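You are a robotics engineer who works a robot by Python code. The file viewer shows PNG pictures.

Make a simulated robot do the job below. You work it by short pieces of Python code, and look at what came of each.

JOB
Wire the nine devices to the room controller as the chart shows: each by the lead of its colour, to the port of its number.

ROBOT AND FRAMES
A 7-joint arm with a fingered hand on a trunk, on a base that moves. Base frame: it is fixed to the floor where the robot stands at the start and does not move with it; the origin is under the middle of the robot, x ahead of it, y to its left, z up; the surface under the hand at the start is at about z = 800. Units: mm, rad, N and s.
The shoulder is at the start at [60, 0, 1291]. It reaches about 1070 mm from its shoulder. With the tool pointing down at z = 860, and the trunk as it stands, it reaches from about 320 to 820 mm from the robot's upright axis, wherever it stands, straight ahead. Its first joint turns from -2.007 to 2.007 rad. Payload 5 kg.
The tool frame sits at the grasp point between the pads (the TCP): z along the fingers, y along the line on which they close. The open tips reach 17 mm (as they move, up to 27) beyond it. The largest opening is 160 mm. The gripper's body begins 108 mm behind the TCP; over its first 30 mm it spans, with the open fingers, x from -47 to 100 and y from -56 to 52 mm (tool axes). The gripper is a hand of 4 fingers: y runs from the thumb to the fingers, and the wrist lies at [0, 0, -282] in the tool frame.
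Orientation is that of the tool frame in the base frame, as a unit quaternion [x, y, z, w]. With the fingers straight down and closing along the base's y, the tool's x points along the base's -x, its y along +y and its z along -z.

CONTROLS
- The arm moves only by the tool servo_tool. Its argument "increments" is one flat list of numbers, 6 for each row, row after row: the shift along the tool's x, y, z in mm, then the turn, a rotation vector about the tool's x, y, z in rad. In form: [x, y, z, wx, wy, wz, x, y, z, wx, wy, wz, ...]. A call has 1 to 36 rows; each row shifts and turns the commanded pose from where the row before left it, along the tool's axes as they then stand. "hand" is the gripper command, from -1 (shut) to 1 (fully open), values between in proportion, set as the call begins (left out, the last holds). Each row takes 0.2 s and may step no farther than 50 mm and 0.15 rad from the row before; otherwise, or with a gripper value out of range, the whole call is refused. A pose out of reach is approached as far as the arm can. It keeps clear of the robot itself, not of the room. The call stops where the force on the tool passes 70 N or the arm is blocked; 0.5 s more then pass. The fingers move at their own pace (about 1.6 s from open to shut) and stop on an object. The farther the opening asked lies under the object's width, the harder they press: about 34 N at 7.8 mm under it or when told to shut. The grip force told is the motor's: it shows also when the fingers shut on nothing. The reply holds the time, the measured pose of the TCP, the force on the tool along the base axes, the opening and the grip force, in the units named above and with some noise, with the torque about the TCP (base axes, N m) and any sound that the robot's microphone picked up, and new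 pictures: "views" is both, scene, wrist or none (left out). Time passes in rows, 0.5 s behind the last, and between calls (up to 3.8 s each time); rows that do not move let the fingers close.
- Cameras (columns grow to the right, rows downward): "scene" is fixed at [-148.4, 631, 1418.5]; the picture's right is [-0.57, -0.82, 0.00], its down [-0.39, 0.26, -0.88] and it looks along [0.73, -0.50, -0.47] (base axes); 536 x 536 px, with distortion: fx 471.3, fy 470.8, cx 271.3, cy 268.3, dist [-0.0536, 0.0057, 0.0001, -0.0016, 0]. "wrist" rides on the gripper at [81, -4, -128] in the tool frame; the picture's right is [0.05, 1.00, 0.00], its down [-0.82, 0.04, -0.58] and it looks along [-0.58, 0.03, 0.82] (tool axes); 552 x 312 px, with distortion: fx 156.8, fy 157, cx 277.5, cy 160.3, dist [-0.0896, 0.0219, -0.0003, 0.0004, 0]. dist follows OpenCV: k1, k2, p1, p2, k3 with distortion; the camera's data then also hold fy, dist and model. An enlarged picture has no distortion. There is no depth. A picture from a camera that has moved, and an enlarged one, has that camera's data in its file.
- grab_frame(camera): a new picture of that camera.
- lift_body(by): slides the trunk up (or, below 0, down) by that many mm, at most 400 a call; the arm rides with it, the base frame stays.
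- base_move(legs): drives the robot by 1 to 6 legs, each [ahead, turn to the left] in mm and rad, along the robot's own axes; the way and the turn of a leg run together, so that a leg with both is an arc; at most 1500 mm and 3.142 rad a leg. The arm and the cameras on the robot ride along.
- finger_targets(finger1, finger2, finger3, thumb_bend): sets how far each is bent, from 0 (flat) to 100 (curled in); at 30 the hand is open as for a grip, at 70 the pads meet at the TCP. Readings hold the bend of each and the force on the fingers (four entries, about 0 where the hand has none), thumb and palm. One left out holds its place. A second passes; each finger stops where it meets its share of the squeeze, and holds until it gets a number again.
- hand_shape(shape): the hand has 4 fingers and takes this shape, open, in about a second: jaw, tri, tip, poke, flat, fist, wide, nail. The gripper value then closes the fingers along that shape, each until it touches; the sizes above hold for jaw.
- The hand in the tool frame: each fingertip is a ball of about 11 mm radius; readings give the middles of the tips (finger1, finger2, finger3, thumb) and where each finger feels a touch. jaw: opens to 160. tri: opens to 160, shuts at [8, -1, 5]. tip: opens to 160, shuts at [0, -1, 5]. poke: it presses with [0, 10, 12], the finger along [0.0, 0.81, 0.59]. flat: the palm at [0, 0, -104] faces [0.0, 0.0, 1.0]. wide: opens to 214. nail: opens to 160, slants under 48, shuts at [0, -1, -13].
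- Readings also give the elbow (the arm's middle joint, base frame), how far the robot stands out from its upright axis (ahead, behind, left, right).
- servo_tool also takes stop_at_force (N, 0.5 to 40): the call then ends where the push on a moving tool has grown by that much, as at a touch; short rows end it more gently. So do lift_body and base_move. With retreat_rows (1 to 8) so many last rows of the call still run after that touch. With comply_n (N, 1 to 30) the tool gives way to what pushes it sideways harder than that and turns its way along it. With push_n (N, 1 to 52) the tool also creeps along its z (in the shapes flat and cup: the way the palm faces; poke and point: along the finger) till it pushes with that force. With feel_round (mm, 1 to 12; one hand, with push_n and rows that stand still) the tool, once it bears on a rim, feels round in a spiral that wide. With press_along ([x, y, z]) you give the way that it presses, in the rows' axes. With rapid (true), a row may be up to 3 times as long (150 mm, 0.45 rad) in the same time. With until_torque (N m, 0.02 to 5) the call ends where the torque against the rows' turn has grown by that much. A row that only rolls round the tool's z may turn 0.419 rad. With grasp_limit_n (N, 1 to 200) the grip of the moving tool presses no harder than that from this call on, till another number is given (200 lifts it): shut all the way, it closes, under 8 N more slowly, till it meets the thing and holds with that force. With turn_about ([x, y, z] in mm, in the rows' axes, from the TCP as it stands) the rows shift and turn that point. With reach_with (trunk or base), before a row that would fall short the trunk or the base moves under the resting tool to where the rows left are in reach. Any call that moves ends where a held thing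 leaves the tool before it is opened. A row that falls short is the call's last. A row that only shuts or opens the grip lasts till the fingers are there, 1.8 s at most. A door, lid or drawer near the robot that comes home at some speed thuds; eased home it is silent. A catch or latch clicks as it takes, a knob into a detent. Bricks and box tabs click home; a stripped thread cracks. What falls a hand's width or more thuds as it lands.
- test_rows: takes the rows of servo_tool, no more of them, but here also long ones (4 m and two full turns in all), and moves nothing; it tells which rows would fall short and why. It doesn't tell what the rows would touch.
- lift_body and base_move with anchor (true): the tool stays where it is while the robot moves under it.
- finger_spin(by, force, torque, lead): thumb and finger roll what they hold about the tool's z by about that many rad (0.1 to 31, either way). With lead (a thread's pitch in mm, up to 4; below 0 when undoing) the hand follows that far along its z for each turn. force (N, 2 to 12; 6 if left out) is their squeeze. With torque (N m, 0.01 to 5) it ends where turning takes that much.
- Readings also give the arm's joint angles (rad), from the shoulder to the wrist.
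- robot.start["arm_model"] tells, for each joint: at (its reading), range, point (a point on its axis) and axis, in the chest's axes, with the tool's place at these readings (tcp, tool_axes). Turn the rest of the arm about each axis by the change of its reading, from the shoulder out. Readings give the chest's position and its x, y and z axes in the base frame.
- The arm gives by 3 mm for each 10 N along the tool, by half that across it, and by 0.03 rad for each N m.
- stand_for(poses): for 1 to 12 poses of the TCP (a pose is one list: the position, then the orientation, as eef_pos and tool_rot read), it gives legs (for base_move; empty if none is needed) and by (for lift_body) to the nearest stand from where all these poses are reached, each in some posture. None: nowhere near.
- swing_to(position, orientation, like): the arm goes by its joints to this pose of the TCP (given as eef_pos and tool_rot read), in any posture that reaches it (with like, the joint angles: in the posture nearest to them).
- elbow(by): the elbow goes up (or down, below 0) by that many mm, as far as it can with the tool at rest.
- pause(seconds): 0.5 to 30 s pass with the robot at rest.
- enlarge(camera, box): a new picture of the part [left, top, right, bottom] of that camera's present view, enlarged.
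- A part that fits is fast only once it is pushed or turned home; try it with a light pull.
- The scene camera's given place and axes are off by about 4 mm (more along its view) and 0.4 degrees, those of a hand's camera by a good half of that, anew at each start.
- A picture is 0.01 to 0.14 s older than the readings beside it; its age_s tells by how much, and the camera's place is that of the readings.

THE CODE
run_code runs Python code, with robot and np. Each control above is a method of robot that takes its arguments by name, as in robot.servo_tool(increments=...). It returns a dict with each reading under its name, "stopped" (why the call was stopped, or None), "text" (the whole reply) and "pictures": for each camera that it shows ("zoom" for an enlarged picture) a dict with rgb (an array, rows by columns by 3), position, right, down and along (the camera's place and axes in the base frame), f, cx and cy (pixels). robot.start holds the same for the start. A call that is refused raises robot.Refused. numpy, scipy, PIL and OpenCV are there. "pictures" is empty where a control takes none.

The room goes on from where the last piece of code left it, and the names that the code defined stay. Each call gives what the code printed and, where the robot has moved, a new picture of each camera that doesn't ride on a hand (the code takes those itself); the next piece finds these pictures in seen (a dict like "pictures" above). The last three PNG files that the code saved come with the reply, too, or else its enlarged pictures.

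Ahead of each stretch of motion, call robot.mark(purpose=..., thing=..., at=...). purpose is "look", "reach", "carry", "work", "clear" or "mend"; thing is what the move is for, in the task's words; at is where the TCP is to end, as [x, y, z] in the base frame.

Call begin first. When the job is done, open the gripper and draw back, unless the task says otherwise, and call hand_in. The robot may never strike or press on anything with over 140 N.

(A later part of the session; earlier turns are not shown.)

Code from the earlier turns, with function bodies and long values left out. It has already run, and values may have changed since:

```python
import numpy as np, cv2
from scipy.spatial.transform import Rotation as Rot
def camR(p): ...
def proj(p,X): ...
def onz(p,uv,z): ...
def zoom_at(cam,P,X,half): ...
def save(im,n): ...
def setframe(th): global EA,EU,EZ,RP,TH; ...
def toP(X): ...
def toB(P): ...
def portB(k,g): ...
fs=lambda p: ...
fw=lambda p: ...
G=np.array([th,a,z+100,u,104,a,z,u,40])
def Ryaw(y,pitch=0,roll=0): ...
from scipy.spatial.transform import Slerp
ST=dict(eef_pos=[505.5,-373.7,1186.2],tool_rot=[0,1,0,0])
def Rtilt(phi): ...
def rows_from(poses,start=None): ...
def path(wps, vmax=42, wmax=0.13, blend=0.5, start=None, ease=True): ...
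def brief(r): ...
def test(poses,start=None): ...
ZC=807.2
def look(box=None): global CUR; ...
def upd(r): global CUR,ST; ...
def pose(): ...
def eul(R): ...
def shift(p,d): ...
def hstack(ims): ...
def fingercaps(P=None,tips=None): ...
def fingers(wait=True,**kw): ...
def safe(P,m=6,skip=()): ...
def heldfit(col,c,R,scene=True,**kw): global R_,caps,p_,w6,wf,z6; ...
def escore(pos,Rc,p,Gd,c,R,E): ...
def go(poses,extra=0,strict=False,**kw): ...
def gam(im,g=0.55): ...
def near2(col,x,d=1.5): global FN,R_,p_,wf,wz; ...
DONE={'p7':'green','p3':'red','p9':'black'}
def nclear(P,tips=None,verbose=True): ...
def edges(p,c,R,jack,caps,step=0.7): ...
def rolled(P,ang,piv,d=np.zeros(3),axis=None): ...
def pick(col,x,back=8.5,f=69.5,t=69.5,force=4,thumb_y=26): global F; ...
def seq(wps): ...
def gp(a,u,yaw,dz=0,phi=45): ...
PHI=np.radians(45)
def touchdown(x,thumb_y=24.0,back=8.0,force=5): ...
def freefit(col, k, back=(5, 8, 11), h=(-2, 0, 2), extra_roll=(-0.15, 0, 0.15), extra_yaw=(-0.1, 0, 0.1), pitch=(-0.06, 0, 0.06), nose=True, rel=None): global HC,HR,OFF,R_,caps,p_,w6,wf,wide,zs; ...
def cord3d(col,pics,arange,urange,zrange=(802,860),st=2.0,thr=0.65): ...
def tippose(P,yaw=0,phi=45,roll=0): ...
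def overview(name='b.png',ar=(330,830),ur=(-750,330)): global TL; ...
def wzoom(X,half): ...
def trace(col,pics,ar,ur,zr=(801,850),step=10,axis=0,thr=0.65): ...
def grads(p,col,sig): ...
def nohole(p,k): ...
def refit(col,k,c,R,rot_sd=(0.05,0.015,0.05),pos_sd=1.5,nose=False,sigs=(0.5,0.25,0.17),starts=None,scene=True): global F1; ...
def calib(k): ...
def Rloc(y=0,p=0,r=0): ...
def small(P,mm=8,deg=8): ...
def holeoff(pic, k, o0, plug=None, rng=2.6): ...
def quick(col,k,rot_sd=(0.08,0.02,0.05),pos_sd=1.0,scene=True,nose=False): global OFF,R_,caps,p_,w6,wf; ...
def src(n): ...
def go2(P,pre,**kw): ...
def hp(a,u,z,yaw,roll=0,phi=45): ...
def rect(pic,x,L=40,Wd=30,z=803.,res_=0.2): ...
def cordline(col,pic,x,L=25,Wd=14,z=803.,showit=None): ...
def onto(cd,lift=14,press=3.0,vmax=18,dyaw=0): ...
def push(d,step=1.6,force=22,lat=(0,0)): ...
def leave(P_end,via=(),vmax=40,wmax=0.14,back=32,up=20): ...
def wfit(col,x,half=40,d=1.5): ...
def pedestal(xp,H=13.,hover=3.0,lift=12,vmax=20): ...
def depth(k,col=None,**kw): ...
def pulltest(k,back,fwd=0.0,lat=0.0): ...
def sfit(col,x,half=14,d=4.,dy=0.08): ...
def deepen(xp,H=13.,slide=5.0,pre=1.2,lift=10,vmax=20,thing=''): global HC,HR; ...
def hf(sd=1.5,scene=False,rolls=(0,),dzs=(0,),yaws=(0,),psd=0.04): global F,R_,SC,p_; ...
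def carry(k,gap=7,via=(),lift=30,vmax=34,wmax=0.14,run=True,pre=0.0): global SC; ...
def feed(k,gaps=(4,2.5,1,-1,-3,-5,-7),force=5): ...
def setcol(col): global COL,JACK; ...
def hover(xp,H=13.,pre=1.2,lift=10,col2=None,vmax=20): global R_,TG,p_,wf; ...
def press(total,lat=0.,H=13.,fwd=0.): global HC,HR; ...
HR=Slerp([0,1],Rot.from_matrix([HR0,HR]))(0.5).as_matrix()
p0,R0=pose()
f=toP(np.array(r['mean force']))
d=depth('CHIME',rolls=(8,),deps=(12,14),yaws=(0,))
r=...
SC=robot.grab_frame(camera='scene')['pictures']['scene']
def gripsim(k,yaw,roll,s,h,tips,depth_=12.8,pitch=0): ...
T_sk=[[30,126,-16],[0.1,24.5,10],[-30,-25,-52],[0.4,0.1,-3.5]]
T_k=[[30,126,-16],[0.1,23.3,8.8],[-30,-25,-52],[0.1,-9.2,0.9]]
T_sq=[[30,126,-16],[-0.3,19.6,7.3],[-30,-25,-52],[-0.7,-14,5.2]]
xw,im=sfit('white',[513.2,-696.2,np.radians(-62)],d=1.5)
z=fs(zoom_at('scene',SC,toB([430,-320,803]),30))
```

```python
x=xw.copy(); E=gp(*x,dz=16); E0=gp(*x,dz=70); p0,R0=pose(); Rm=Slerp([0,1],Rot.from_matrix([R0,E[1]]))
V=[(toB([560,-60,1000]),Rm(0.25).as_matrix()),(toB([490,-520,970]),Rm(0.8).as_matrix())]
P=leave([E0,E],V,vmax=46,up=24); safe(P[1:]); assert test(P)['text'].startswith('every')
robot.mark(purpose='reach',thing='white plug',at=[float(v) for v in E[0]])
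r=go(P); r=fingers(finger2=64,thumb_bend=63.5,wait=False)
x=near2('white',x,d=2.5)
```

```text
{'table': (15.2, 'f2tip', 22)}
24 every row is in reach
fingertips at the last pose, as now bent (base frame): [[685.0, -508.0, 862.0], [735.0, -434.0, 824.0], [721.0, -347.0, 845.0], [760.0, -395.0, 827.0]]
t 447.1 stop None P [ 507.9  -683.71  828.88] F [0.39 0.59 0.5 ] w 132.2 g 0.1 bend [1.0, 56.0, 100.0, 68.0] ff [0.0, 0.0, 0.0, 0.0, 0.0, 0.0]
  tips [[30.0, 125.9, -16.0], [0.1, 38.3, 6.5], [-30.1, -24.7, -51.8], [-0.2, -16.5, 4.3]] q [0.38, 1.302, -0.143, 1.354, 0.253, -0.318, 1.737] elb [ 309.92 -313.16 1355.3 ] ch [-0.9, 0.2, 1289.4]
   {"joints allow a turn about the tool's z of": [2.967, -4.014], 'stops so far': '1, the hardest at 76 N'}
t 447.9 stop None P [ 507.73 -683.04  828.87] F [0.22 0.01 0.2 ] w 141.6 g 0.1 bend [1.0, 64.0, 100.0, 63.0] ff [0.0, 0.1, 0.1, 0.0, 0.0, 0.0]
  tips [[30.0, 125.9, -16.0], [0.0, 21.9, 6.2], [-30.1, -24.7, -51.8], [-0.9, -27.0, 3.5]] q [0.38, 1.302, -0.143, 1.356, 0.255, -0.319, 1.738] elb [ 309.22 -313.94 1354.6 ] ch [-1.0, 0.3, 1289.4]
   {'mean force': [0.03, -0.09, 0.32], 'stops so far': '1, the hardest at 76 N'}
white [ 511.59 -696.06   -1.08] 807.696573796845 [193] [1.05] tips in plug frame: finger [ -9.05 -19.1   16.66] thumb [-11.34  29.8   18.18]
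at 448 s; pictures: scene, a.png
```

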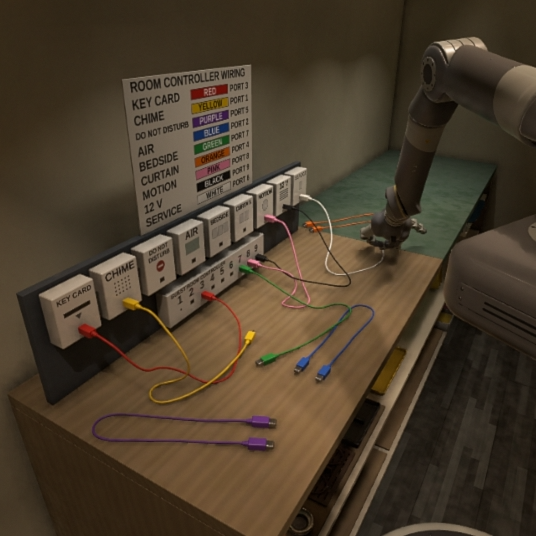

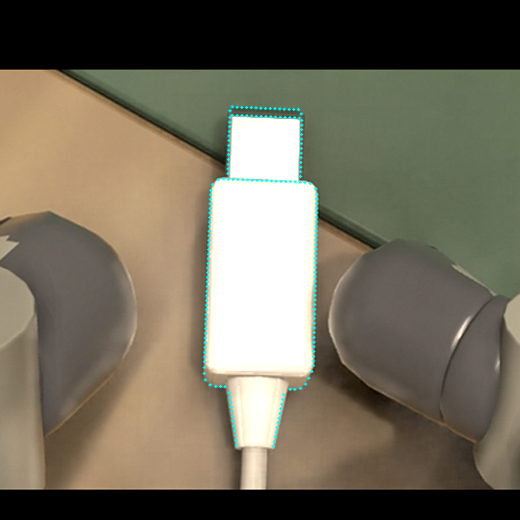

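```python
F=pick('white',x,back=8.0,thumb_y=26)
```

```text
t 449.9 stop stopped in row 7: the force on the tool changed by as much as was asked; the commanded pose now lies on the row's line, as far along as the tool got P [ 506.27 -688.05  819.72] F [-0.42  0.53  0.9 ] w 142.6 g 0.1 bend [1.0, 64.0, 100.0, 62.0] ff [0.0, 0.0, 0.1, 0.0, 0.3, 0.0]
  tips [[30.0, 125.9, -16.0], [0.0, 21.9, 6.2], [-30.1, -24.7, -51.8], [-0.9, -27.0, 3.5]] q [0.382, 1.332, -0.148, 1.33, 0.264, -0.33, 1.735] elb [ 305.1  -313.54 1344.3 ] ch [-1.0, 0.3, 1289.3]
   {'touch': [None, None, None, [-8.4, -30.7, 17.2]], "joints allow a turn about the tool's z of": [2.967, -3.84], 'stops so far': '1, the hardest at 76 N', 'stopped in row 7': "the force on the tool changed by as much as was asked; the commanded pose now lies on the row's line, as far along as the tool got"}
t 450.9 stop None P [ 504.1  -686.58  820.29] F [-2.42  0.03  6.2 ] w 134.5 g 10.1 bend [1.0, 67.0, 100.0, 70.0] ff [0.1, 9.1, 0.0, 0.0, 11.5, 0.0]
  tips [[30.0, 125.9, -16.0], [0.0, 15.0, 7.7], [-30.1, -24.7, -51.8], [0.2, -19.5, 7.9]] q [0.391, 1.325, -0.14, 1.337, 0.255, -0.34, 1.737] elb [ 309.73 -316.39 1349.6 ] ch [-0.0, -0.2, 1289.9]
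   {'mean force': [-0.75, 0.86, 3.26], 'touch': [None, [-1.3, 6.0, 9.0], None, [-3.7, -12.0, 11.8]], 'stops so far': '1, the hardest at 76 N'}
plug [ 510.1  -696.11  808.09] ypr [-62.78   1.48  -1.73] [142] [0.9]
tips in plug frame: finger [ -5.62 -16.06   6.16] thumb [-6.   18.42  7.23]
at 451 s; pictures: scene, a.png
```

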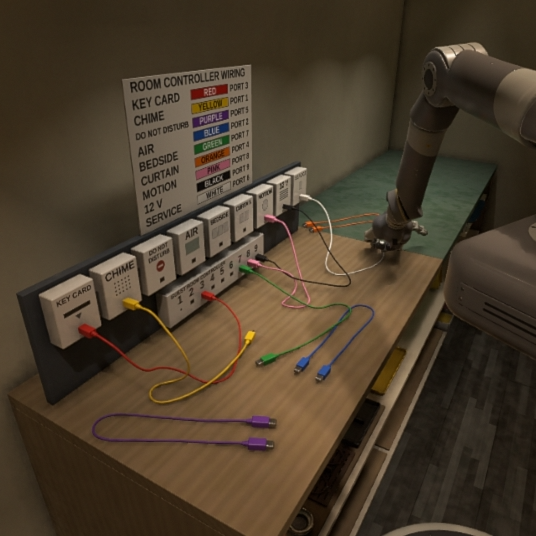

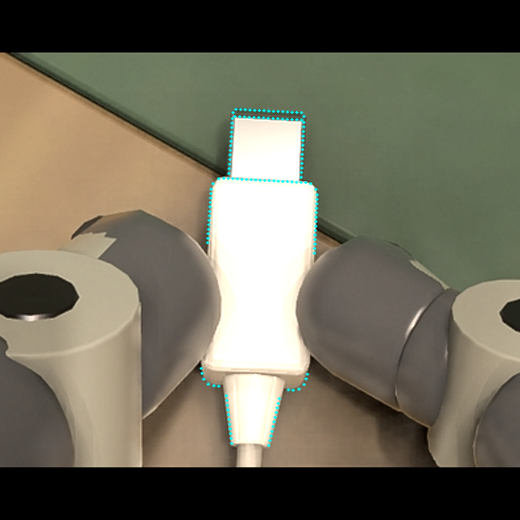

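```python
xp=np.array([427.0,-333.2,np.radians(-6)])
_,TG,hm=pedestal(xp,H=4.); p0,R0=pose(); Rm=Slerp([0,1],Rot.from_matrix([R0,TG[1]])); mid=toB([432,-500,850])
P=safe(path([(p0+EZ*22+(mid-p0)*0.06,Rm(0.04).as_matrix()),(mid,Rm(0.55).as_matrix()),(TG[0]+EZ*22-EU*8,Rm(0.98).as_matrix()),(TG[0]+EZ*8,TG[1])],vmax=40,wmax=0.14)); assert test(P)['text'].startswith('every')
robot.mark(purpose='carry',thing='white plug',at=[float(v) for v in TG[0]])
r=go2(P,EZ*1.0); p_,R_=pose(); print('err',(p_-TG[0])@(TG[1]@HR),'h',hm)
hf(sd=1.0); cP=toP(F['c']); xx=[cP[0],cP[1],np.radians(eul(F['R'])[0])]
im,s_,y_=rect(fw(wzoom(F['c']-F['R'][:,0]*5,85)),xx,50,40); cv2.rectangle(im,(160,175),(240,325),(255,255,0),1); save(im,'b.png')
```

```text
{'table': (11.5, 'thtip', 11)}
12 every row is in reach
fingertips at the last pose, as now bent (base frame): [[581.0, -236.0, 864.0], [539.0, -133.0, 826.0], [465.0, -118.0, 848.0], [527.0, -101.0, 826.0]]
t 454.0 stop None P [ 424.06 -336.32  833.89] F [0.47 0.77 0.6 ] w 131.3 g 0.1 bend [1.0, 69.0, 100.0, 70.0] ff [0.0, 0.4, 0.0, 0.0, 0.4, 0.0]
  tips [[30.0, 125.9, -16.0], [0.4, 12.3, 6.0], [-30.1, -24.7, -51.8], [-0.5, -16.0, 6.5]] q [0.682, 1.108, 0.082, 2.197, -0.579, -0.963, 1.592] elb [ 214.3  -354.02 1426.2 ] ch [0.0, -0.3, 1288.6]
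   {'touch': [None, [-5.0, 5.2, 9.0], None, None], "joints allow a turn about the tool's z of": [4.014, -5.411], 'stops so far': '1, the hardest at 76 N'}
err [ 2.56 -2.74 10.03] h 6.694718696728611
plug [ 432.3 -336.4  820.2] ypr [-6.98  1.13 12.26] off [0. 0. 0.] [126] [0.36]
tips in plug frame: finger [ -3.42 -10.7   12.19] thumb [-4.66 16.74  5.29]
rel to hand [-1.98  1.28 12.06]
at 454 s; pictures: scene, a.png, b.png
```

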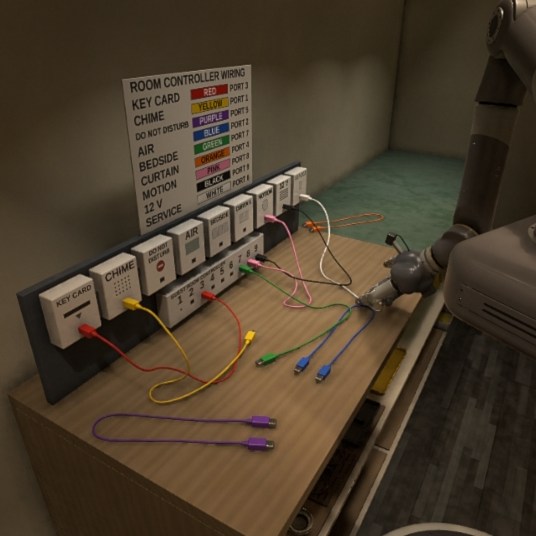

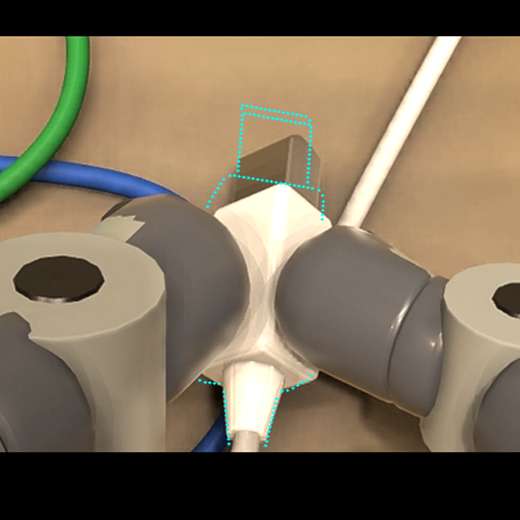

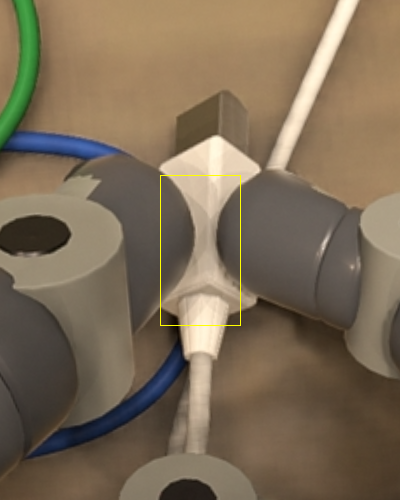

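```python
p0,R0=pose(); robot.mark(purpose='mend',thing='white plug',at=[float(v) for v in p0-EZ*5])
r=go([(p0-EZ*3,R0),(p0-EZ*5.5,R0)]); r=fingers(finger2=63.5,thumb_bend=63,wait=False)
wf=look(); p_,R_=pose(); SC=robot.grab_frame(camera='scene')['pictures']['scene']; c=toB([432,-336,810])
save(hstack([wzoom(c,60)['rgb'],zoom_at('scene',SC,c,16)['rgb']]),'a.png')
```

```text
t 455.1 stop None P [ 424.47 -337.06  828.16] F [-0.58 -0.06  1.3 ] w 129.6 g 1.5 bend [1.0, 69.0, 100.0, 70.0] ff [0.0, 1.8, 0.0, 0.0, 1.7, 0.1]
  tips [[30.0, 125.9, -16.0], [0.6, 13.2, 6.0], [-30.1, -24.7, -51.8], [0.7, -13.7, 6.3]] q [0.682, 1.122, 0.084, 2.187, -0.578, -0.967, 1.59] elb [ 211.24 -356.78 1423.2 ] ch [0.1, -0.2, 1288.6]
   {'touch': [None, [-3.9, 9.9, 14.4], None, [-5.8, -5.5, 11.0]], "joints allow a turn about the tool's z of": [4.014, -5.411], 'stops so far': '1, the hardest at 76 N'}
t 456.1 stop None P [ 423.97 -336.19  826.69] F [ 0.13  0.05 -0.3 ] w 143.0 g 0.0 bend [1.0, 63.0, 100.0, 63.0] ff [0.0, 0.0, 0.1, 0.1, 0.0, 0.1]
  tips [[30.0, 125.9, -16.0], [-0.2, 24.8, 5.8], [-30.1, -24.7, -51.8], [-0.6, -28.6, 4.4]] q [0.682, 1.124, 0.084, 2.185, -0.578, -0.965, 1.59] elb [ 211.98 -354.26 1420.7 ] ch [0.2, -0.2, 1288.6]
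   {'mean force': [-0.17, 0.06, 0.43], 'stops so far': '1, the hardest at 76 N'}
at 456 s; pictures: scene, a.png
```

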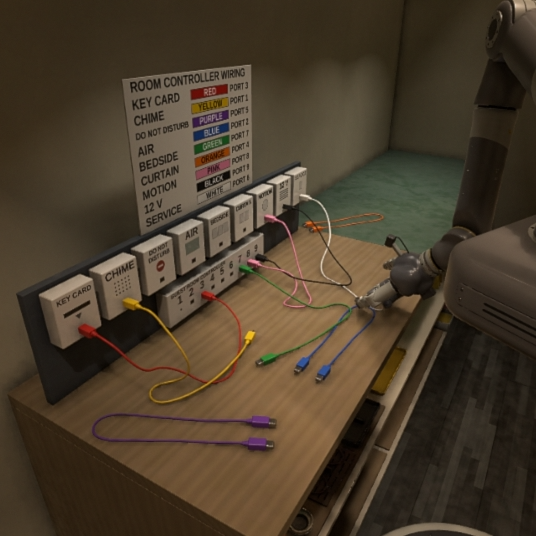

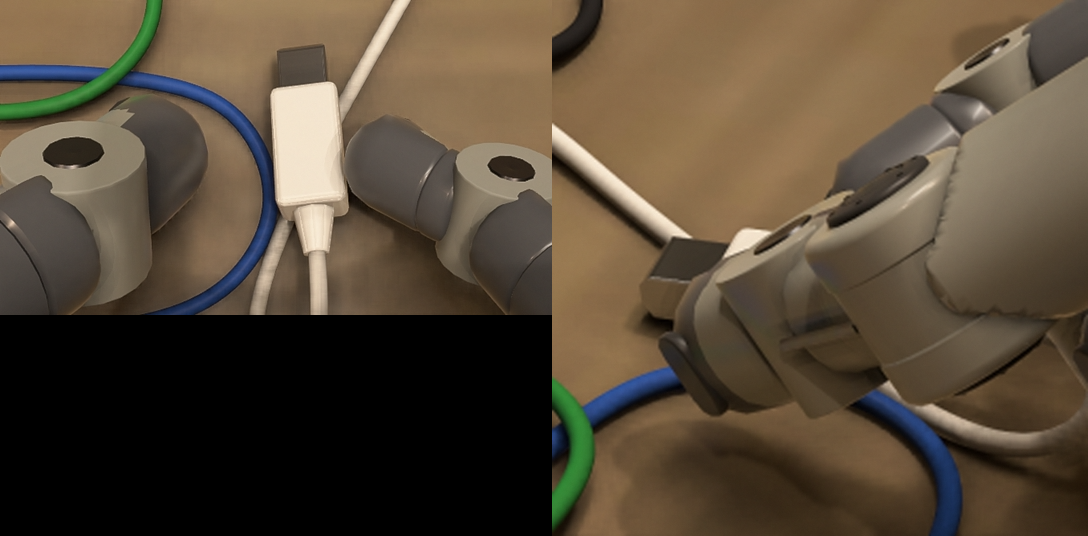

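```python
c0=p_+R_@np.array([0,6.5,0]); c0=onz(fw(wf),*proj(wf,c0),811) if False else toB([431,-343.5,811])
R0_=Ryaw(np.radians(-2)); w6=wzoom(c0,52); caps=fingercaps(); pic=fw(w6); Gd=grads(pic,'white',2.0); cand=[]
for z_ in(808,810,812):
  for pi in(0,.12):
    Rg=Ryaw(np.radians(-2),pi,0); E=edges(pic,c0,Rg,False,caps)
    for da in np.arange(-8,8.1,1):
      for db in np.arange(-6,6.1,0.75):
        cc=toB([431+da,-343.5+db,z_]); cand.append((escore(pic['position'],camR(pic),pic,Gd,cc,Rg,E).sum(),cc,pi))
cand.sort(key=lambda t:-t[0]); st=[np.r_[cc-c0,ro,pi,0] for _,cc,pi in cand[:3] for ro in(-.15,0,.1)]
F=heldfit('white',c0,R0_,scene=True,pos_sd=6,rot_sd=(0.2,0.15,0.15),sigs=(1.,.5,.25,.17),starts=st)
```

```text
plug [ 434.03 -344.66  812.2 ] ypr [-0.13  9.59 -9.69] off [ 1.34 -0.64  0.8 ] [47, 168] [0.5, 0.98]
tips in plug frame: finger [ -8.66 -18.58   6.59] thumb [-5.51 33.7  17.07]
at 456 s; pictures: a.png
```

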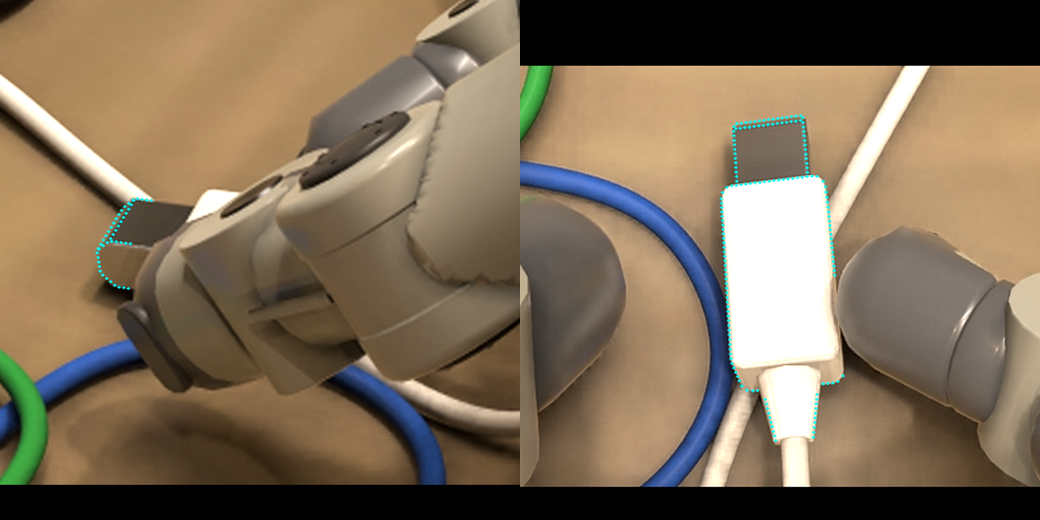

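```python
cP=toP(F['c']-F['offs'][1]); x=np.array([cP[0],cP[1],np.radians(-1.)]); cw=F['c']-F['offs'][1]; Rw=F['R'].copy()
robot.mark(purpose='mend',thing='white plug',at=[float(v) for v in cw])
PHI=np.radians(39.)
try: touchdown(x,thumb_y=26,back=7.0,force=4)
finally: PHI=np.radians(45.)
p_,R_=pose(); print([((p_+R_@ST['fingertips'][i]-cw)@Rw) for i in(1,3)])
r=fingers(finger2=69.5,thumb_bend=69.5,wait=False); p_,R_=pose(); HC=(cw-p_)@R_; HR=R_.T@Rw
hf(rolls=(0,.15),yaws=(0,.08),psd=0.1,scene=False)
```

```text
t 457.6 stop stopped in row 4: the force on the tool changed by as much as was asked; the commanded pose now lies on the row's line, as far along as the tool got P [ 424.38 -347.03  825.59] F [ 0.35 -1.6   3.7 ] w 142.5 g 3.4 bend [1.0, 64.0, 100.0, 63.0] ff [0.0, 5.5, 0.1, 0.0, 0.0, 0.1]
  tips [[30.0, 125.9, -16.0], [0.0, 23.9, 7.3], [-30.1, -24.7, -51.8], [0.4, -26.5, 4.6]] q [0.63, 1.07, 0.052, 2.145, -0.71, -0.798, 1.637] elb [ 225.61 -342.22 1437.4 ] ch [-0.1, -0.3, 1288.7]
   {'touch': [None, [-3.9, 20.6, 14.6], None, None], "joints allow a turn about the tool's z of": [4.189, -5.76], 'stops so far': '1, the hardest at 76 N', 'stopped in row 4': "the force on the tool changed by as much as was asked; the commanded pose now lies on the row's line, as far along as the tool got"}
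[array([ -5.48, -27.97,   3.2 ]), array([-6.35, 21.41, 13.62])]
t 459.3 stop None P [ 423.42 -347.15  826.36] F [ 0.1  -2.37  3.2 ] w 130.2 g 2.8 bend [1.0, 67.0, 100.0, 69.0] ff [0.0, 3.8, 0.1, 0.0, 2.2, 0.0]
  tips [[30.0, 125.9, -16.0], [0.6, 14.5, 8.3], [-30.1, -24.7, -51.8], [-0.5, -15.2, 4.1]] q [0.63, 1.07, 0.052, 2.143, -0.714, -0.798, 1.641] elb [ 225.17 -338.69 1441.2 ] ch [0.0, -0.3, 1288.6]
   {'mean force': [0.15, -1.09, 2.1], 'touch': [None, [-3.2, 8.2, 14.5], None, [-5.9, -9.9, 10.5]], 'stops so far': '1, the hardest at 76 N'}
plug [ 429.62 -346.73  809.33] ypr [-9.69 11.64 -2.68] off [0. 0. 0.] [126] [0.85]
tips in plug frame: finger [ -0.51 -15.5   10.47] thumb [-8.69 13.3  12.6 ]
rel to hand [-8.3   5.98 -1.56]
at 459 s; pictures: scene, a.png
```

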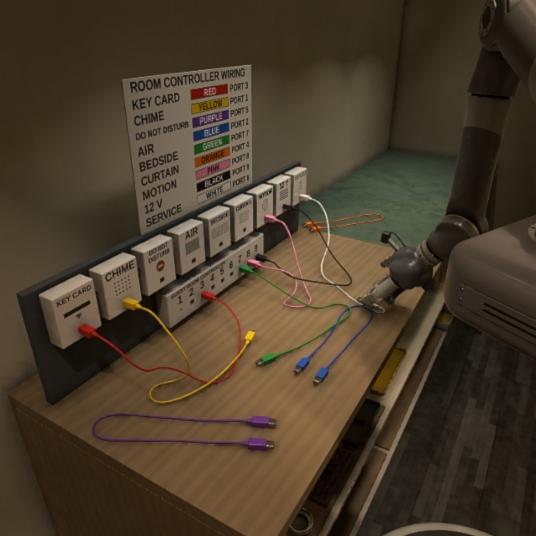

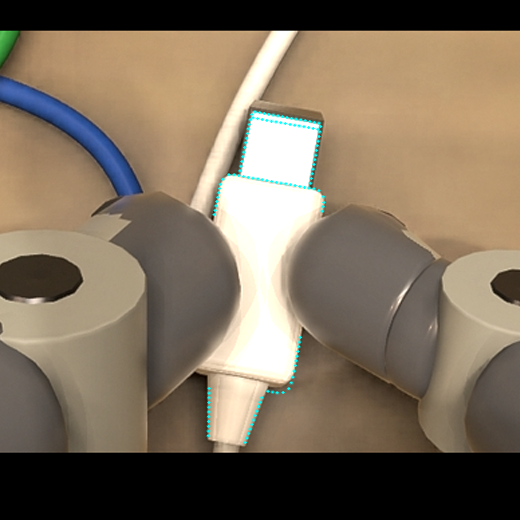

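```python
r=fingers(finger2=62.5,thumb_bend=63,wait=False)
def loose(col,cP,yaw,rng=7,zs=(807.8,809.5,811.5),pis=(0,.12),scene=False):
    global wf,p_,R_,w6,caps,SC,F
    wf=look(); p_,R_=pose(); SC=robot.grab_frame(camera='scene')['pictures']['scene']; c0=toB(cP); jack=col in('yellow','black')
    w6=wzoom(c0,56); caps=fingercaps(); pic=fw(w6); Gd=grads(pic,col,2.0); cand=[]
    for z_ in zs:
      for pi in pis:
       for dy in(-.15,0,.15):
        Rg=Ryaw(yaw+dy,pi,0); E=edges(pic,c0,Rg,jack,caps)
        for da in np.arange(-rng,rng+.1,1.2):
          for db in np.arange(-rng,rng+.1,1.0):
            cc=toB([cP[0]+da,cP[1]+db,z_]); cand.append((escore(pic['position'],camR(pic),pic,Gd,cc,Rg,E).sum(),cc,pi,dy))
    cand.sort(key=lambda t:-t[0]); st=[np.r_[cc-c0,ro,pi,dy] for _,cc,pi,dy in cand[:3] for ro in(-.12,0,.12)]
    F=heldfit(col,c0,Ryaw(yaw),scene=scene,pos_sd=6,rot_sd=(0.15,0.1,0.3),sigs=(1.,.5,.25,.17),starts=st)
    cq=toP(F['c']); xx=[cq[0],cq[1],np.radians(eul(F['R'])[0])]
    im=rect(fw(wzoom(F['c']-F['R'][:,0]*5,90)),xx,55,45)[0]; cv2.rectangle(im,(185,200),(265,350),(255,255,0),1); save(im,'b.png'); return np.array(xx)
x=loose('white',[430,-347,809],np.radians(-8))
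```

```text
t 460.6 stop None P [ 423.29 -346.57  825.51] F [0.04 0.09 0.2 ] w 142.1 g 0.0 bend [1.0, 62.0, 100.0, 62.0] ff [0.0, 0.1, 0.0, 0.0, 0.1, 0.0]
  tips [[30.0, 125.9, -16.0], [-0.6, 25.6, 7.6], [-30.1, -24.7, -51.8], [-0.4, -27.0, 4.2]] q [0.63, 1.073, 0.052, 2.142, -0.716, -0.796, 1.641] elb [ 225.17 -338.69 1441.2 ] ch [0.2, -0.2, 1288.6]
   {'mean force': [-0.03, -0.43, 0.77], 'stops so far': '1, the hardest at 76 N'}
plug [ 429.1  -353.25  809.6 ] ypr [-17.02   1.18  18.22] off [0. 0. 0.] [180] [0.97]
tips in plug frame: finger [  3.49 -14.77  15.1 ] thumb [-12.92  33.51   1.72]
at 461 s; pictures: scene, a.png, b.png
```

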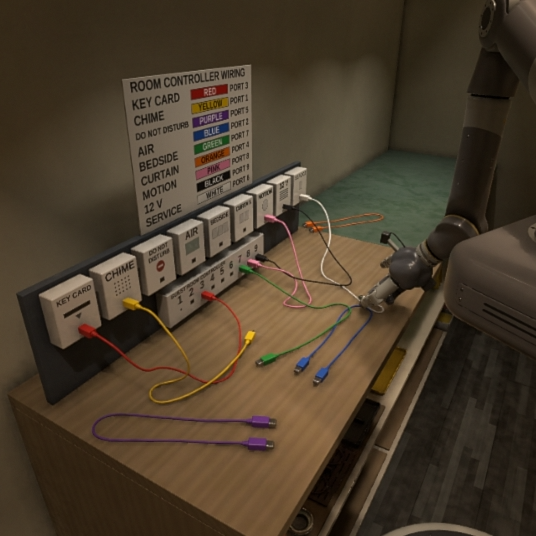

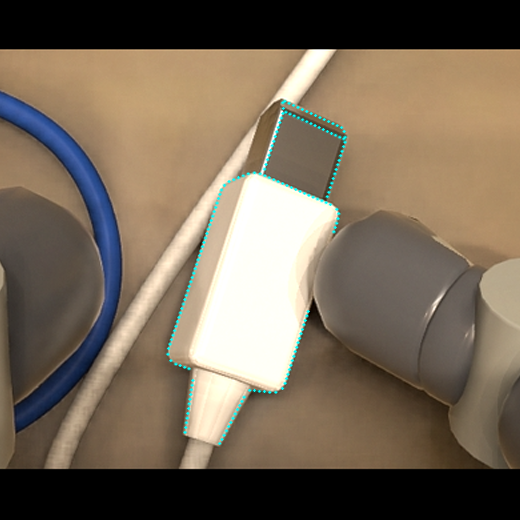

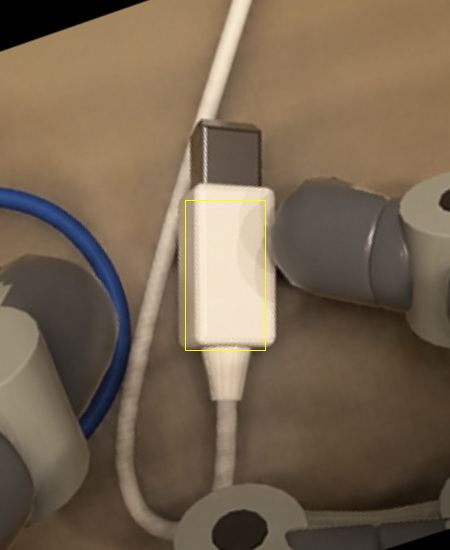

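```python
p0,R0=pose(); E=gp(428,-362,np.radians(-22),dz=32); r=go(safe(path([(p0+EZ*14-EU*2,R0),E],vmax=12,wmax=0.12)))
wf=look(); p_,R_=pose(); SC=robot.grab_frame(camera='scene')['pictures']['scene']
save(hstack([rect(fw(wzoom(toB([425,-360,805]),130)),[425,-360,0],70,60,res_=0.25)[0],zoom_at('scene',SC,toB([425,-360,810]),30)['rgb']]),'a.png')
```

```text
{'table': (12.0, 'f2tip', 0)}
t 462.3 stop None P [ 415.05 -360.59  849.35] F [-0.05  0.13  0.4 ] w 142.1 g 0.1 bend [1.0, 62.0, 100.0, 63.0] ff [0.0, 0.0, 0.0, 0.1, 0.0, 0.0]
  tips [[30.0, 125.9, -16.0], [0.2, 26.4, 7.5], [-30.1, -24.7, -51.8], [-0.4, -27.0, 4.2]] q [0.668, 1.072, 0.134, 2.29, -0.178, -1.054, 1.566] elb [ 215.44 -345.05 1440.9 ] ch [0.1, -0.3, 1288.6]
   {"joints allow a turn about the tool's z of": [3.491, -4.712], 'stops so far': '1, the hardest at 76 N'}
at 462 s; pictures: scene, a.png
```

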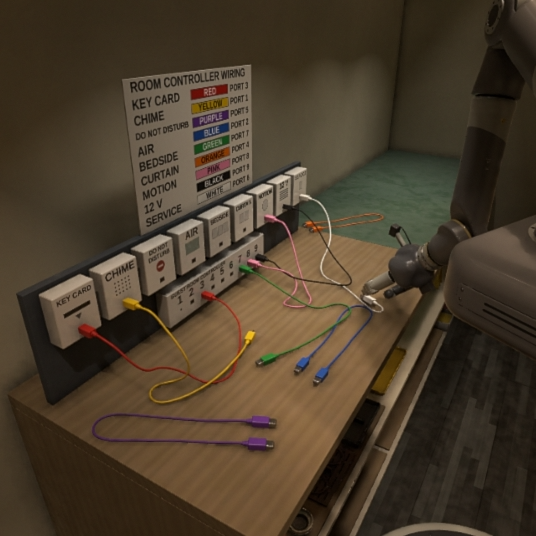

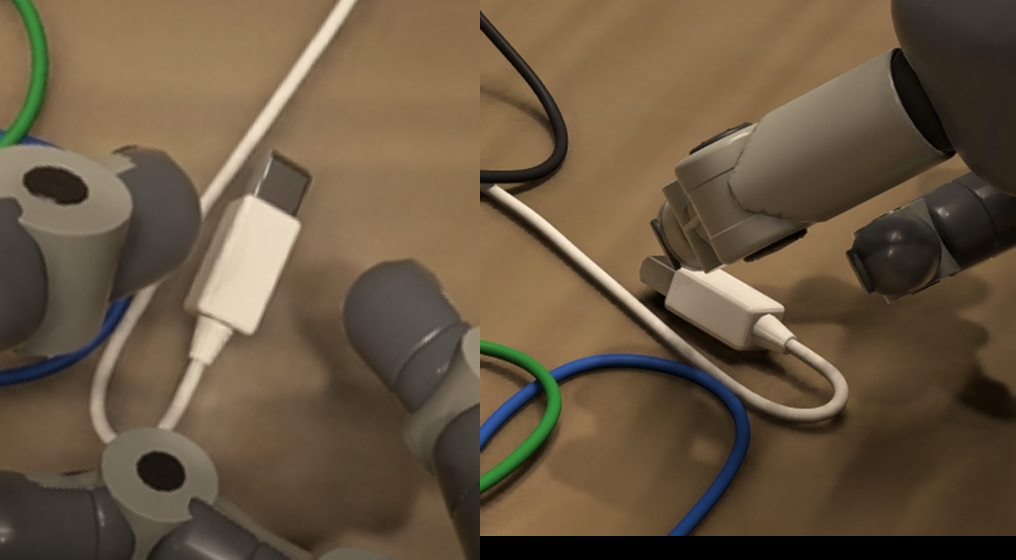

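```python
c0=toB([429,-358,809.7]); F=heldfit('white',c0,Ryaw(np.radians(-22),0,0.35),scene=True,pos_sd=4,rot_sd=(0.15,0.1,0.2),sigs=(1.5,1.,.5,.25,.17),starts=[np.r_[EA*a+EU*b,0,0,0] for a in(-2,2) for b in(-2,2)])
cq=toP(F['c']); xx=[cq[0],cq[1],np.radians(eul(F['R'])[0])]
z=shift(fs(zoom_at('scene',SC,F['c'],30)),F['offs'][0]); im,s_,y_=rect(z,xx,50,60); 
for v in range(-50,51,10): cv2.putText(im,str(v),(0,int((50-v)/0.2)),0,0.4,(255,255,0)); cv2.line(im,(30,int((50-v)/0.2)),(600,int((50-v)/0.2)),(90,90,0))
for v in range(-50,61,10): cv2.putText(im,str(v),(int((60-v)/0.2),12),0,0.4,(255,255,0)); cv2.line(im,(int((60-v)/0.2),14),(int((60-v)/0.2),500),(90,90,0))
save(im,'b.png')
```

```text
plug [ 429.33 -360.87  808.58] ypr [-24.21   1.14  20.15] off [ 2.03 -0.84  1.18] [111, 196] [0.63, 1.02]
tips in plug frame: finger [ -5.21 -17.13  45.38] thumb [-10.1   33.48  28.7 ]
at 462 s; pictures: a.png, b.png
```

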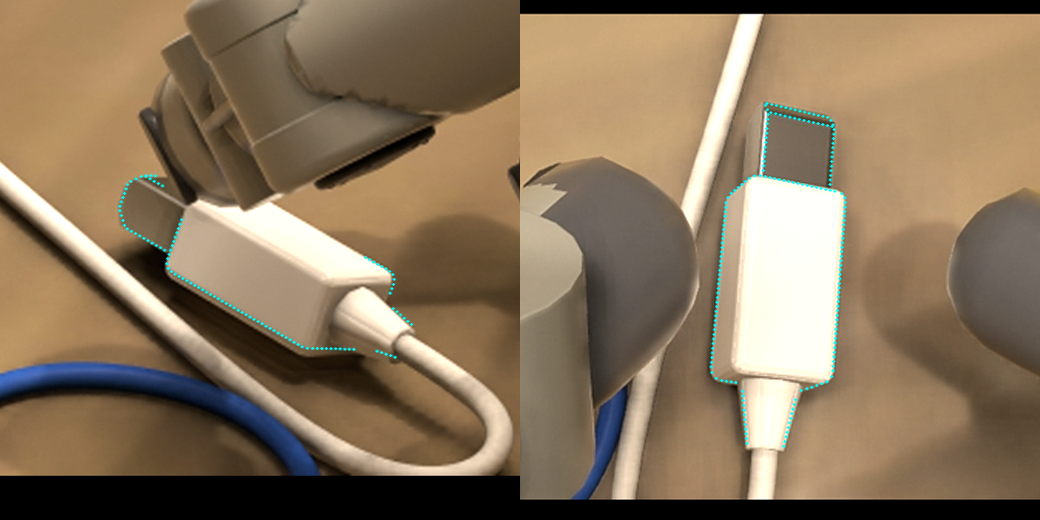

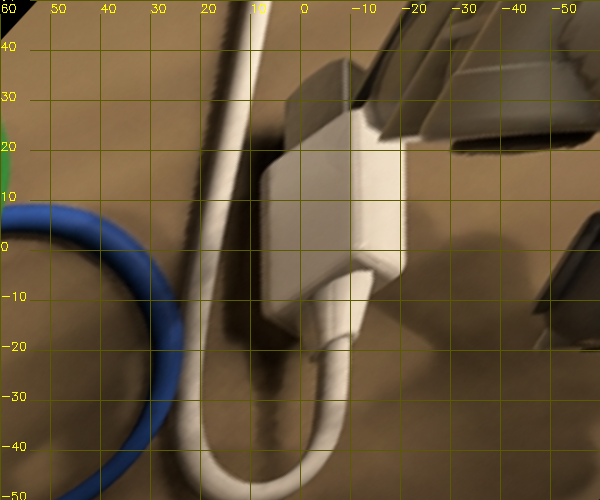

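```python
cw=F['c']-F['offs'][1]; cw[2]=ZC; Rw=Ryaw(np.radians(-24.2)); Rn=Ryaw(np.radians(-24.2),0,np.radians(3.5))@Rtilt(PHI)
th=cw+Rw@[-7,25.5,820.3-ZC]; pn=th-Rn@ST['fingertips'][3]; print((pn+Rn@ST['fingertips'][1]-cw)@Rw)
robot.mark(purpose='mend',thing='white plug',at=[float(v) for v in pn])
r=go(safe(path([(pn+EZ*10,Rn),(pn,Rn)],vmax=10,wmax=0.1)))
r=fingers(finger2=68.5,thumb_bend=69,wait=False)
wf=look(); p_,R_=pose(); print([((p_+R_@ST['fingertips'][i]-cw)@Rw) for i in(1,3)]); save(wzoom(cw,60)['rgb'],'a.png')
```

```text
[ -4.24 -27.68   7.33]
{'table': (2.1, 'f2tip', 4)}
t 463.7 stop None P [ 419.85 -354.99  821.13] F [ 0.36  0.05 -0.1 ] w 142.1 g 0.0 bend [1.0, 62.0, 100.0, 63.0] ff [0.1, 0.0, 0.0, 0.0, 0.0, 0.0]
  tips [[30.0, 125.9, -16.0], [0.2, 26.4, 7.5], [-30.1, -24.7, -51.8], [-0.4, -27.0, 4.2]] q [0.682, 1.159, 0.147, 2.238, -0.178, -1.082, 1.614] elb [ 217.13 -356.24 1407.5 ] ch [-0.4, -0.8, 1287.8]
   {"joints allow a turn about the tool's z of": [3.316, -4.538], 'stops so far': '1, the hardest at 76 N'}
t 464.9 stop None P [ 418.62 -354.83  821.98] F [0.44 0.46 2.3 ] w 130.2 g 11.0 bend [1.0, 66.0, 100.0, 70.0] ff [0.0, 9.6, 0.0, 0.0, 11.8, 0.0]
  tips [[30.0, 125.9, -16.0], [0.5, 18.9, 8.6], [-30.1, -24.7, -51.8], [0.7, -15.2, 5.1]] q [0.682, 1.155, 0.147, 2.239, -0.18, -1.082, 1.614] elb [ 214.88 -353.96 1409.9 ] ch [-0.6, -0.7, 1287.8]
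   {'mean force': [-0.25, 0.22, 1.28], 'touch': [None, [-3.6, 10.6, 10.4], None, [-2.4, -4.8, 7.1]], 'stops so far': '1, the hardest at 76 N'}
[array([ -3.58, -17.36,   7.43]), array([-5.94, 16.54, 11.95])]
at 465 s; pictures: scene, a.png
```

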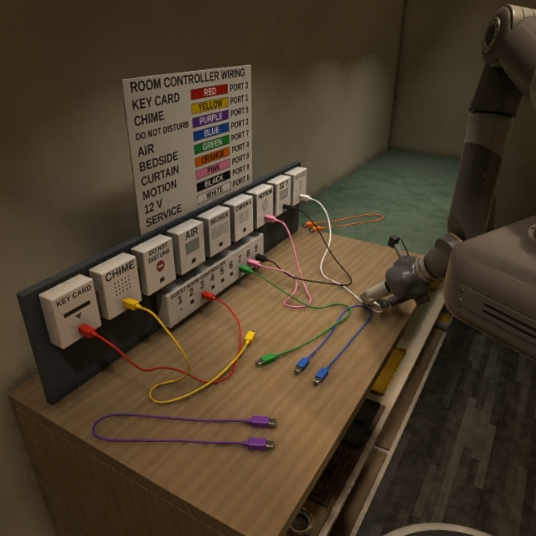

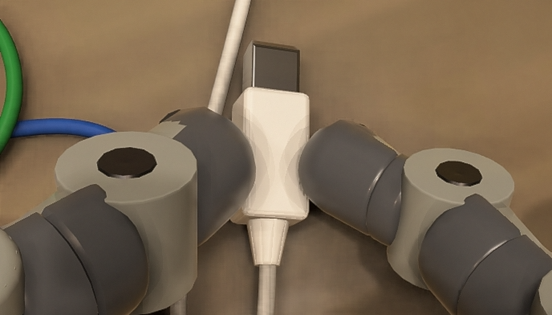

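```python
c=cw+EZ*1.6; HC=(c-p_)@R_; HR=R_.T@Ryaw(np.radians(-24),0,0.25); hf(rolls=(-.15,0,.1),dzs=(-1,1))
```

```text
plug [ 427.14 -358.7   809.54] ypr [-23.51   0.13  18.85] off [0. 0. 0.] [142] [0.97]
tips in plug frame: finger [ -3.13 -15.64  11.35] thumb [-5.09 17.92  4.66]
rel to hand [ 0.65  0.43 15.64]
at 465 s; pictures: a.png
```

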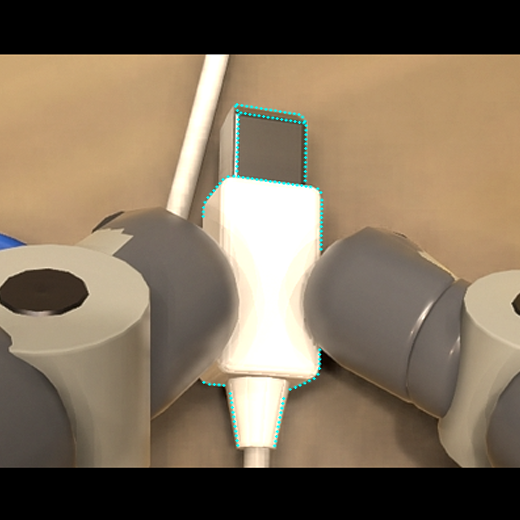

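```python
p0,R0=pose(); Rw=Ryaw(np.radians(-24)); d=Rw@[20,-14,0]; piv=p0+R0@ST['fingertips'][1]; ax=Rw[:,0]
P=[(p0+d*0.15+EZ*1.5,R0),(p0+d*0.55+EZ*1.5,R0),(p0+d+EZ*0.5,R0),rolled((p0,R0),-2.5,piv,d-EZ*1.8,ax),rolled((p0,R0),-5,piv,d-EZ*4,ax),rolled((p0,R0),-5,piv,d-EZ*5.5,ax)]
r=go(P); hf(rolls=(-.25,-.12,0),dzs=(0,2))
cq=toP(F['c']); xx=[cq[0],cq[1],np.radians(eul(F['R'])[0])]; im=rect(fw(wzoom(F['c']+F['R'][:,0]*10,100)),xx,70,50)[0]; save(im,'b.png')
```

```text
t 467.0 stop stopped in row 6: the held thing left the tool; the commanded pose is now the measured one P [ 431.81 -375.43  818.07] F [-0.94 -0.11  0.6 ] w 134.2 g 2.8 bend [1.0, 67.0, 100.0, 63.0] ff [0.0, 3.2, 0.0, 0.0, 1.8, 0.0]
  tips [[30.0, 125.9, -16.0], [-0.3, 16.0, 8.2], [-30.1, -24.7, -51.8], [-0.3, -20.3, -1.8]] q [0.63, 1.159, 0.134, 2.194, -0.094, -1.075, 1.552] elb [ 233.26 -349.68 1404.9 ] ch [-0.5, -0.7, 1287.7]
   {'touch': [None, [-3.0, 9.8, 11.8], None, [-2.3, -9.9, 3.2]], "joints allow a turn about the tool's z of": [3.316, -4.189], 'stops so far': '1, the hardest at 76 N', 'stopped in row 6': 'the held thing left the tool; the commanded pose is now the measured one'}
Traceback (most recent call last):
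  File "code291", line 4, in <module>
    r=go(P); hf(rolls=(-.25,-.12,0),dzs=(0,2))
  File "code63", line 7, in go
    if 'as much as was asked' not in r['stopped']: raise RuntimeError('STOPPED: '+r['stopped'])
                                                   ^^^^^^^^^^^^^^^^^^^^^^^^^^^^^^^^^^^^^^^^^^^^
RuntimeError: STOPPED: stopped in row 6: the held thing left the tool; the commanded pose is now the measured one
at 467 s; pictures: scene
```

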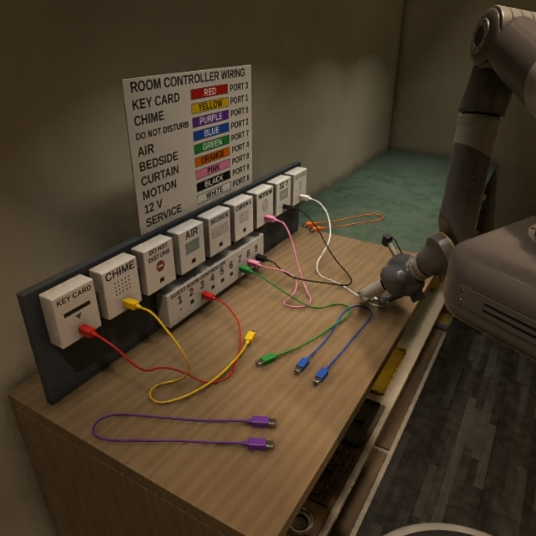

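```python
hf(rolls=(-.25,-.12,0,.15),dzs=(0,2),yaws=(-.1,0,.15),sd=3)
cq=toP(F['c']); xx=[cq[0],cq[1],np.radians(eul(F['R'])[0])]; im=rect(fw(wzoom(F['c']+F['R'][:,0]*10,100)),xx,70,50)[0]; save(im,'b.png')
```

```text
plug [ 436.03 -372.66  811.64] ypr [-6.84 -2.21 22.26] off [0. 0. 0.] [164] [0.95]
tips in plug frame: finger [ -3.16 -18.28   8.54] thumb [ 1.01 18.16  0.04]
rel to hand [17.04 -2.43 23.77]
at 467 s; pictures: a.png, b.png
```

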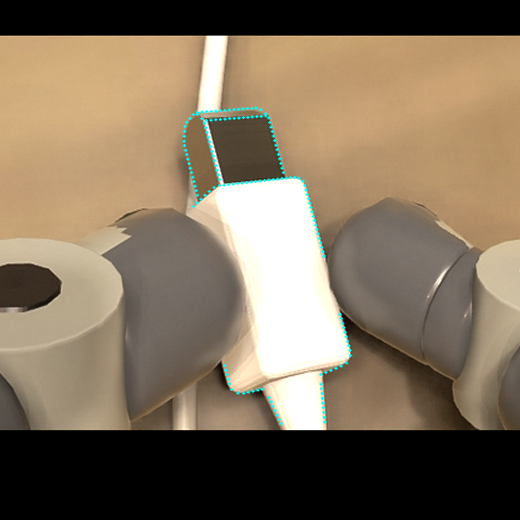

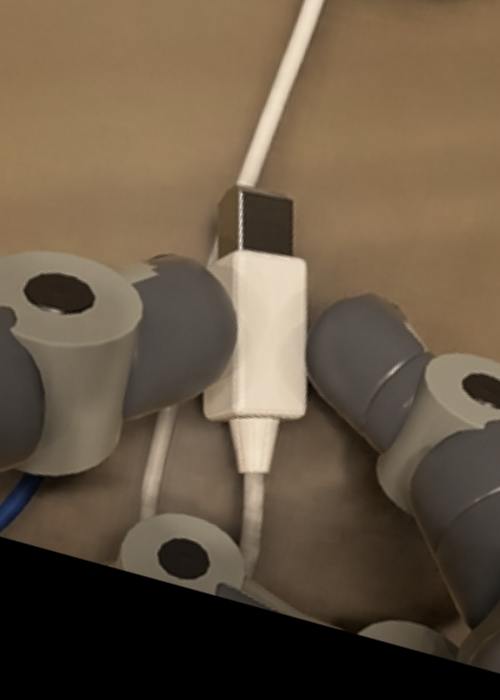

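```python
p0,R0=pose(); Rw=Ryaw(np.radians(-7)); d=Rw@[2,13,0]
r=upd(robot.servo_tool(increments=rows_from([(p0+EZ*4.5,R0),(p0+EZ*6.5+d*0.45,R0),(p0+EZ*6.5+d,R0)]))); brief(r)
hf(rolls=(-.25,-.12,0,.15),dzs=(0,-2),yaws=(-.15,0,.1),sd=3)
cq=toP(F['c']); xx=[cq[0],cq[1],np.radians(eul(F['R'])[0])]; im=rect(fw(wzoom(F['c']+F['R'][:,0]*10,100)),xx,70,50)[0]; cv2.rectangle(im,(210,275),(290,425),(255,255,0),1); save(im,'b.png')
```

```text
t 468.5 stop stopped in row 3: the held thing left the tool; the commanded pose is now the measured one P [ 433.5  -371.19  824.52] F [-0.01  0.22 -0.8 ] w 135.8 g 0.0 bend [1.0, 70.0, 100.0, 56.0] ff [0.1, 0.1, 0.0, 0.0, 0.1, 0.0]
  tips [[30.0, 125.9, -16.0], [-0.3, 10.8, 7.4], [-30.1, -24.7, -51.8], [-0.3, -22.0, -8.8]] q [0.625, 1.143, 0.145, 2.211, -0.079, -1.075, 1.545] elb [ 233.89 -344.12 1410.6 ] ch [-0.6, -1.3, 1287.8]
   {"joints allow a turn about the tool's z of": [3.316, -4.363], 'stops so far': '1, the hardest at 76 N', 'stopped in row 3': 'the held thing left the tool; the commanded pose is now the measured one'}
plug [ 437.68 -363.32  810.4 ] ypr [-20.92   2.26  18.42] off [0. 0. 0.] [144] [1.02]
tips in plug frame: finger [  3.01 -16.13  14.98] thumb [-7.14 19.   13.96]
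rel to hand [ 3.11  2.51 19.95]
at 469 s; pictures: scene, a.png, b.png
```

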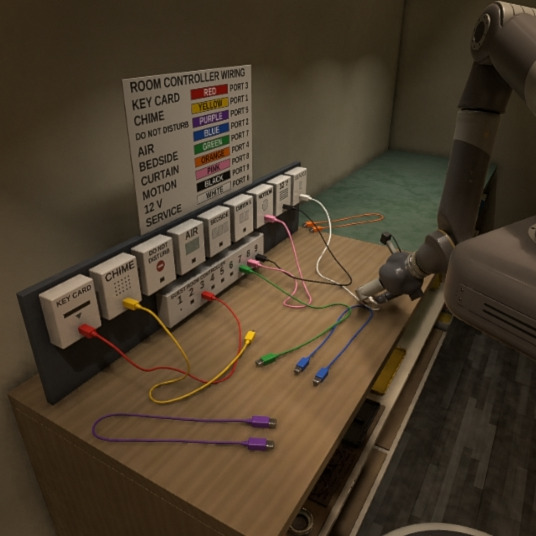

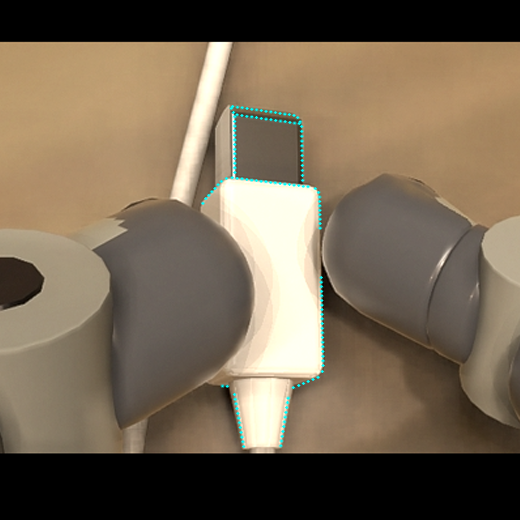

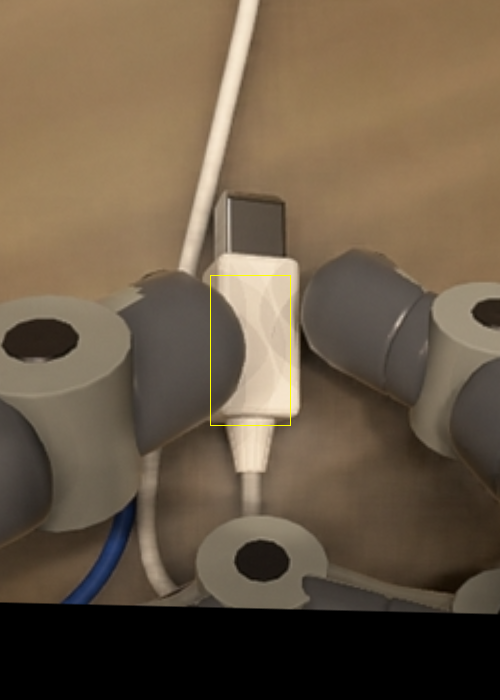

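```python
cw=F['c'].copy(); Rw=F['R'].copy()
SC=robot.grab_frame(camera='scene')['pictures']['scene']
z=fs(zoom_at('scene',SC,toB([570,-255,805]),44)); im=rect(z,[570,-250,0],110,110,res_=0.4)[0]
for v in range(-100,101,20):
    cv2.putText(im,str(570+v),(0,int((110-v)/0.4)),0,0.4,(255,255,0)); cv2.putText(im,str(-250+v),(int((110-v)/0.4)-12,12),0,0.4,(255,255,0))
z2=zoom_at('scene',SC,toB([480,-380,810]),50)
save(hstack([im,gam(z2['rgb'],0.8)]),'a.png')
```

```text
at 469 s; pictures: a.png
```

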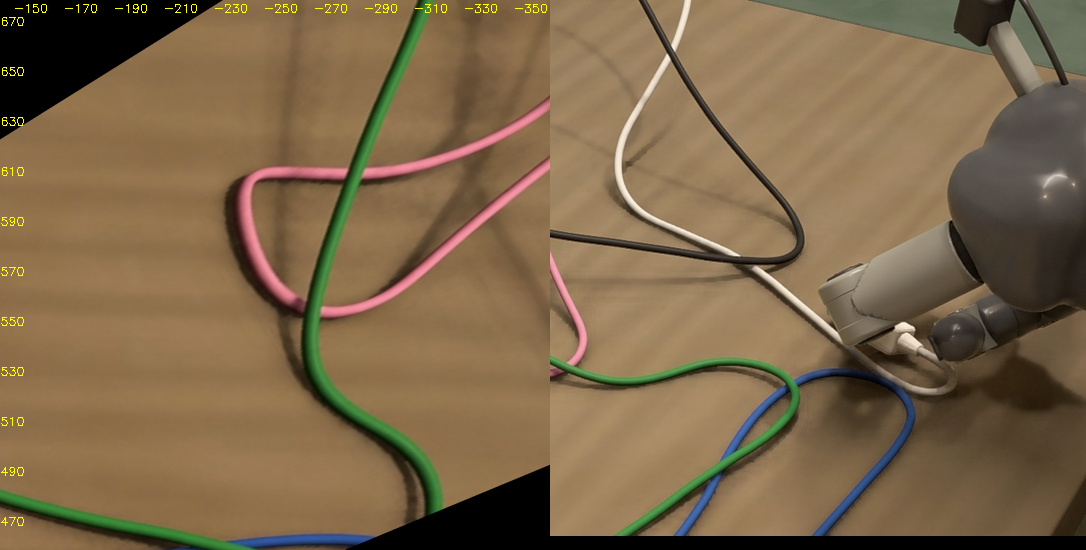

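```python
z=fs(zoom_at('scene',SC,toB([325,-220,801]),40)); im=rect(z,[325,-220,0],60,90,z=801.,res_=0.3)[0]
for v in range(-50,51,10): cv2.putText(im,str(325+v),(0,int((60-v)/0.3)+4),0,0.4,(255,255,0))
wf=look(); w=fw(wzoom(toB([340,-470,801]),150)); im2=rect(w,[340,-470,0],70,70,z=801.,res_=0.3)[0]
for v in range(-60,61,10): cv2.putText(im2,str(340+v),(0,int((70-v)/0.3)+4),0,0.4,(255,255,0))
save(hstack([im,im2]),'a.png')
E=hp(326,-470,812,-90,12); print(test(path([E]))['text'][:200])
```

```text
11 every row is in reach
fingertips at the last pose, as now bent (base frame): [[380.0, -344.0, 822.0], [487.0, -288.0, 809.0], [488.0, -218.0, 836.0], [509.0, -265.0, 826.0]]
every row is in reach
fingertips at the last pose, as now bent (base frame): [[380.0, -344.0, 822.0], [487.0, -288.0, 809.0], [488.0, -218.0, 836.0], [509.0, -265.0, 826.0]]
at 469 s; pictures: scene, a.png
```

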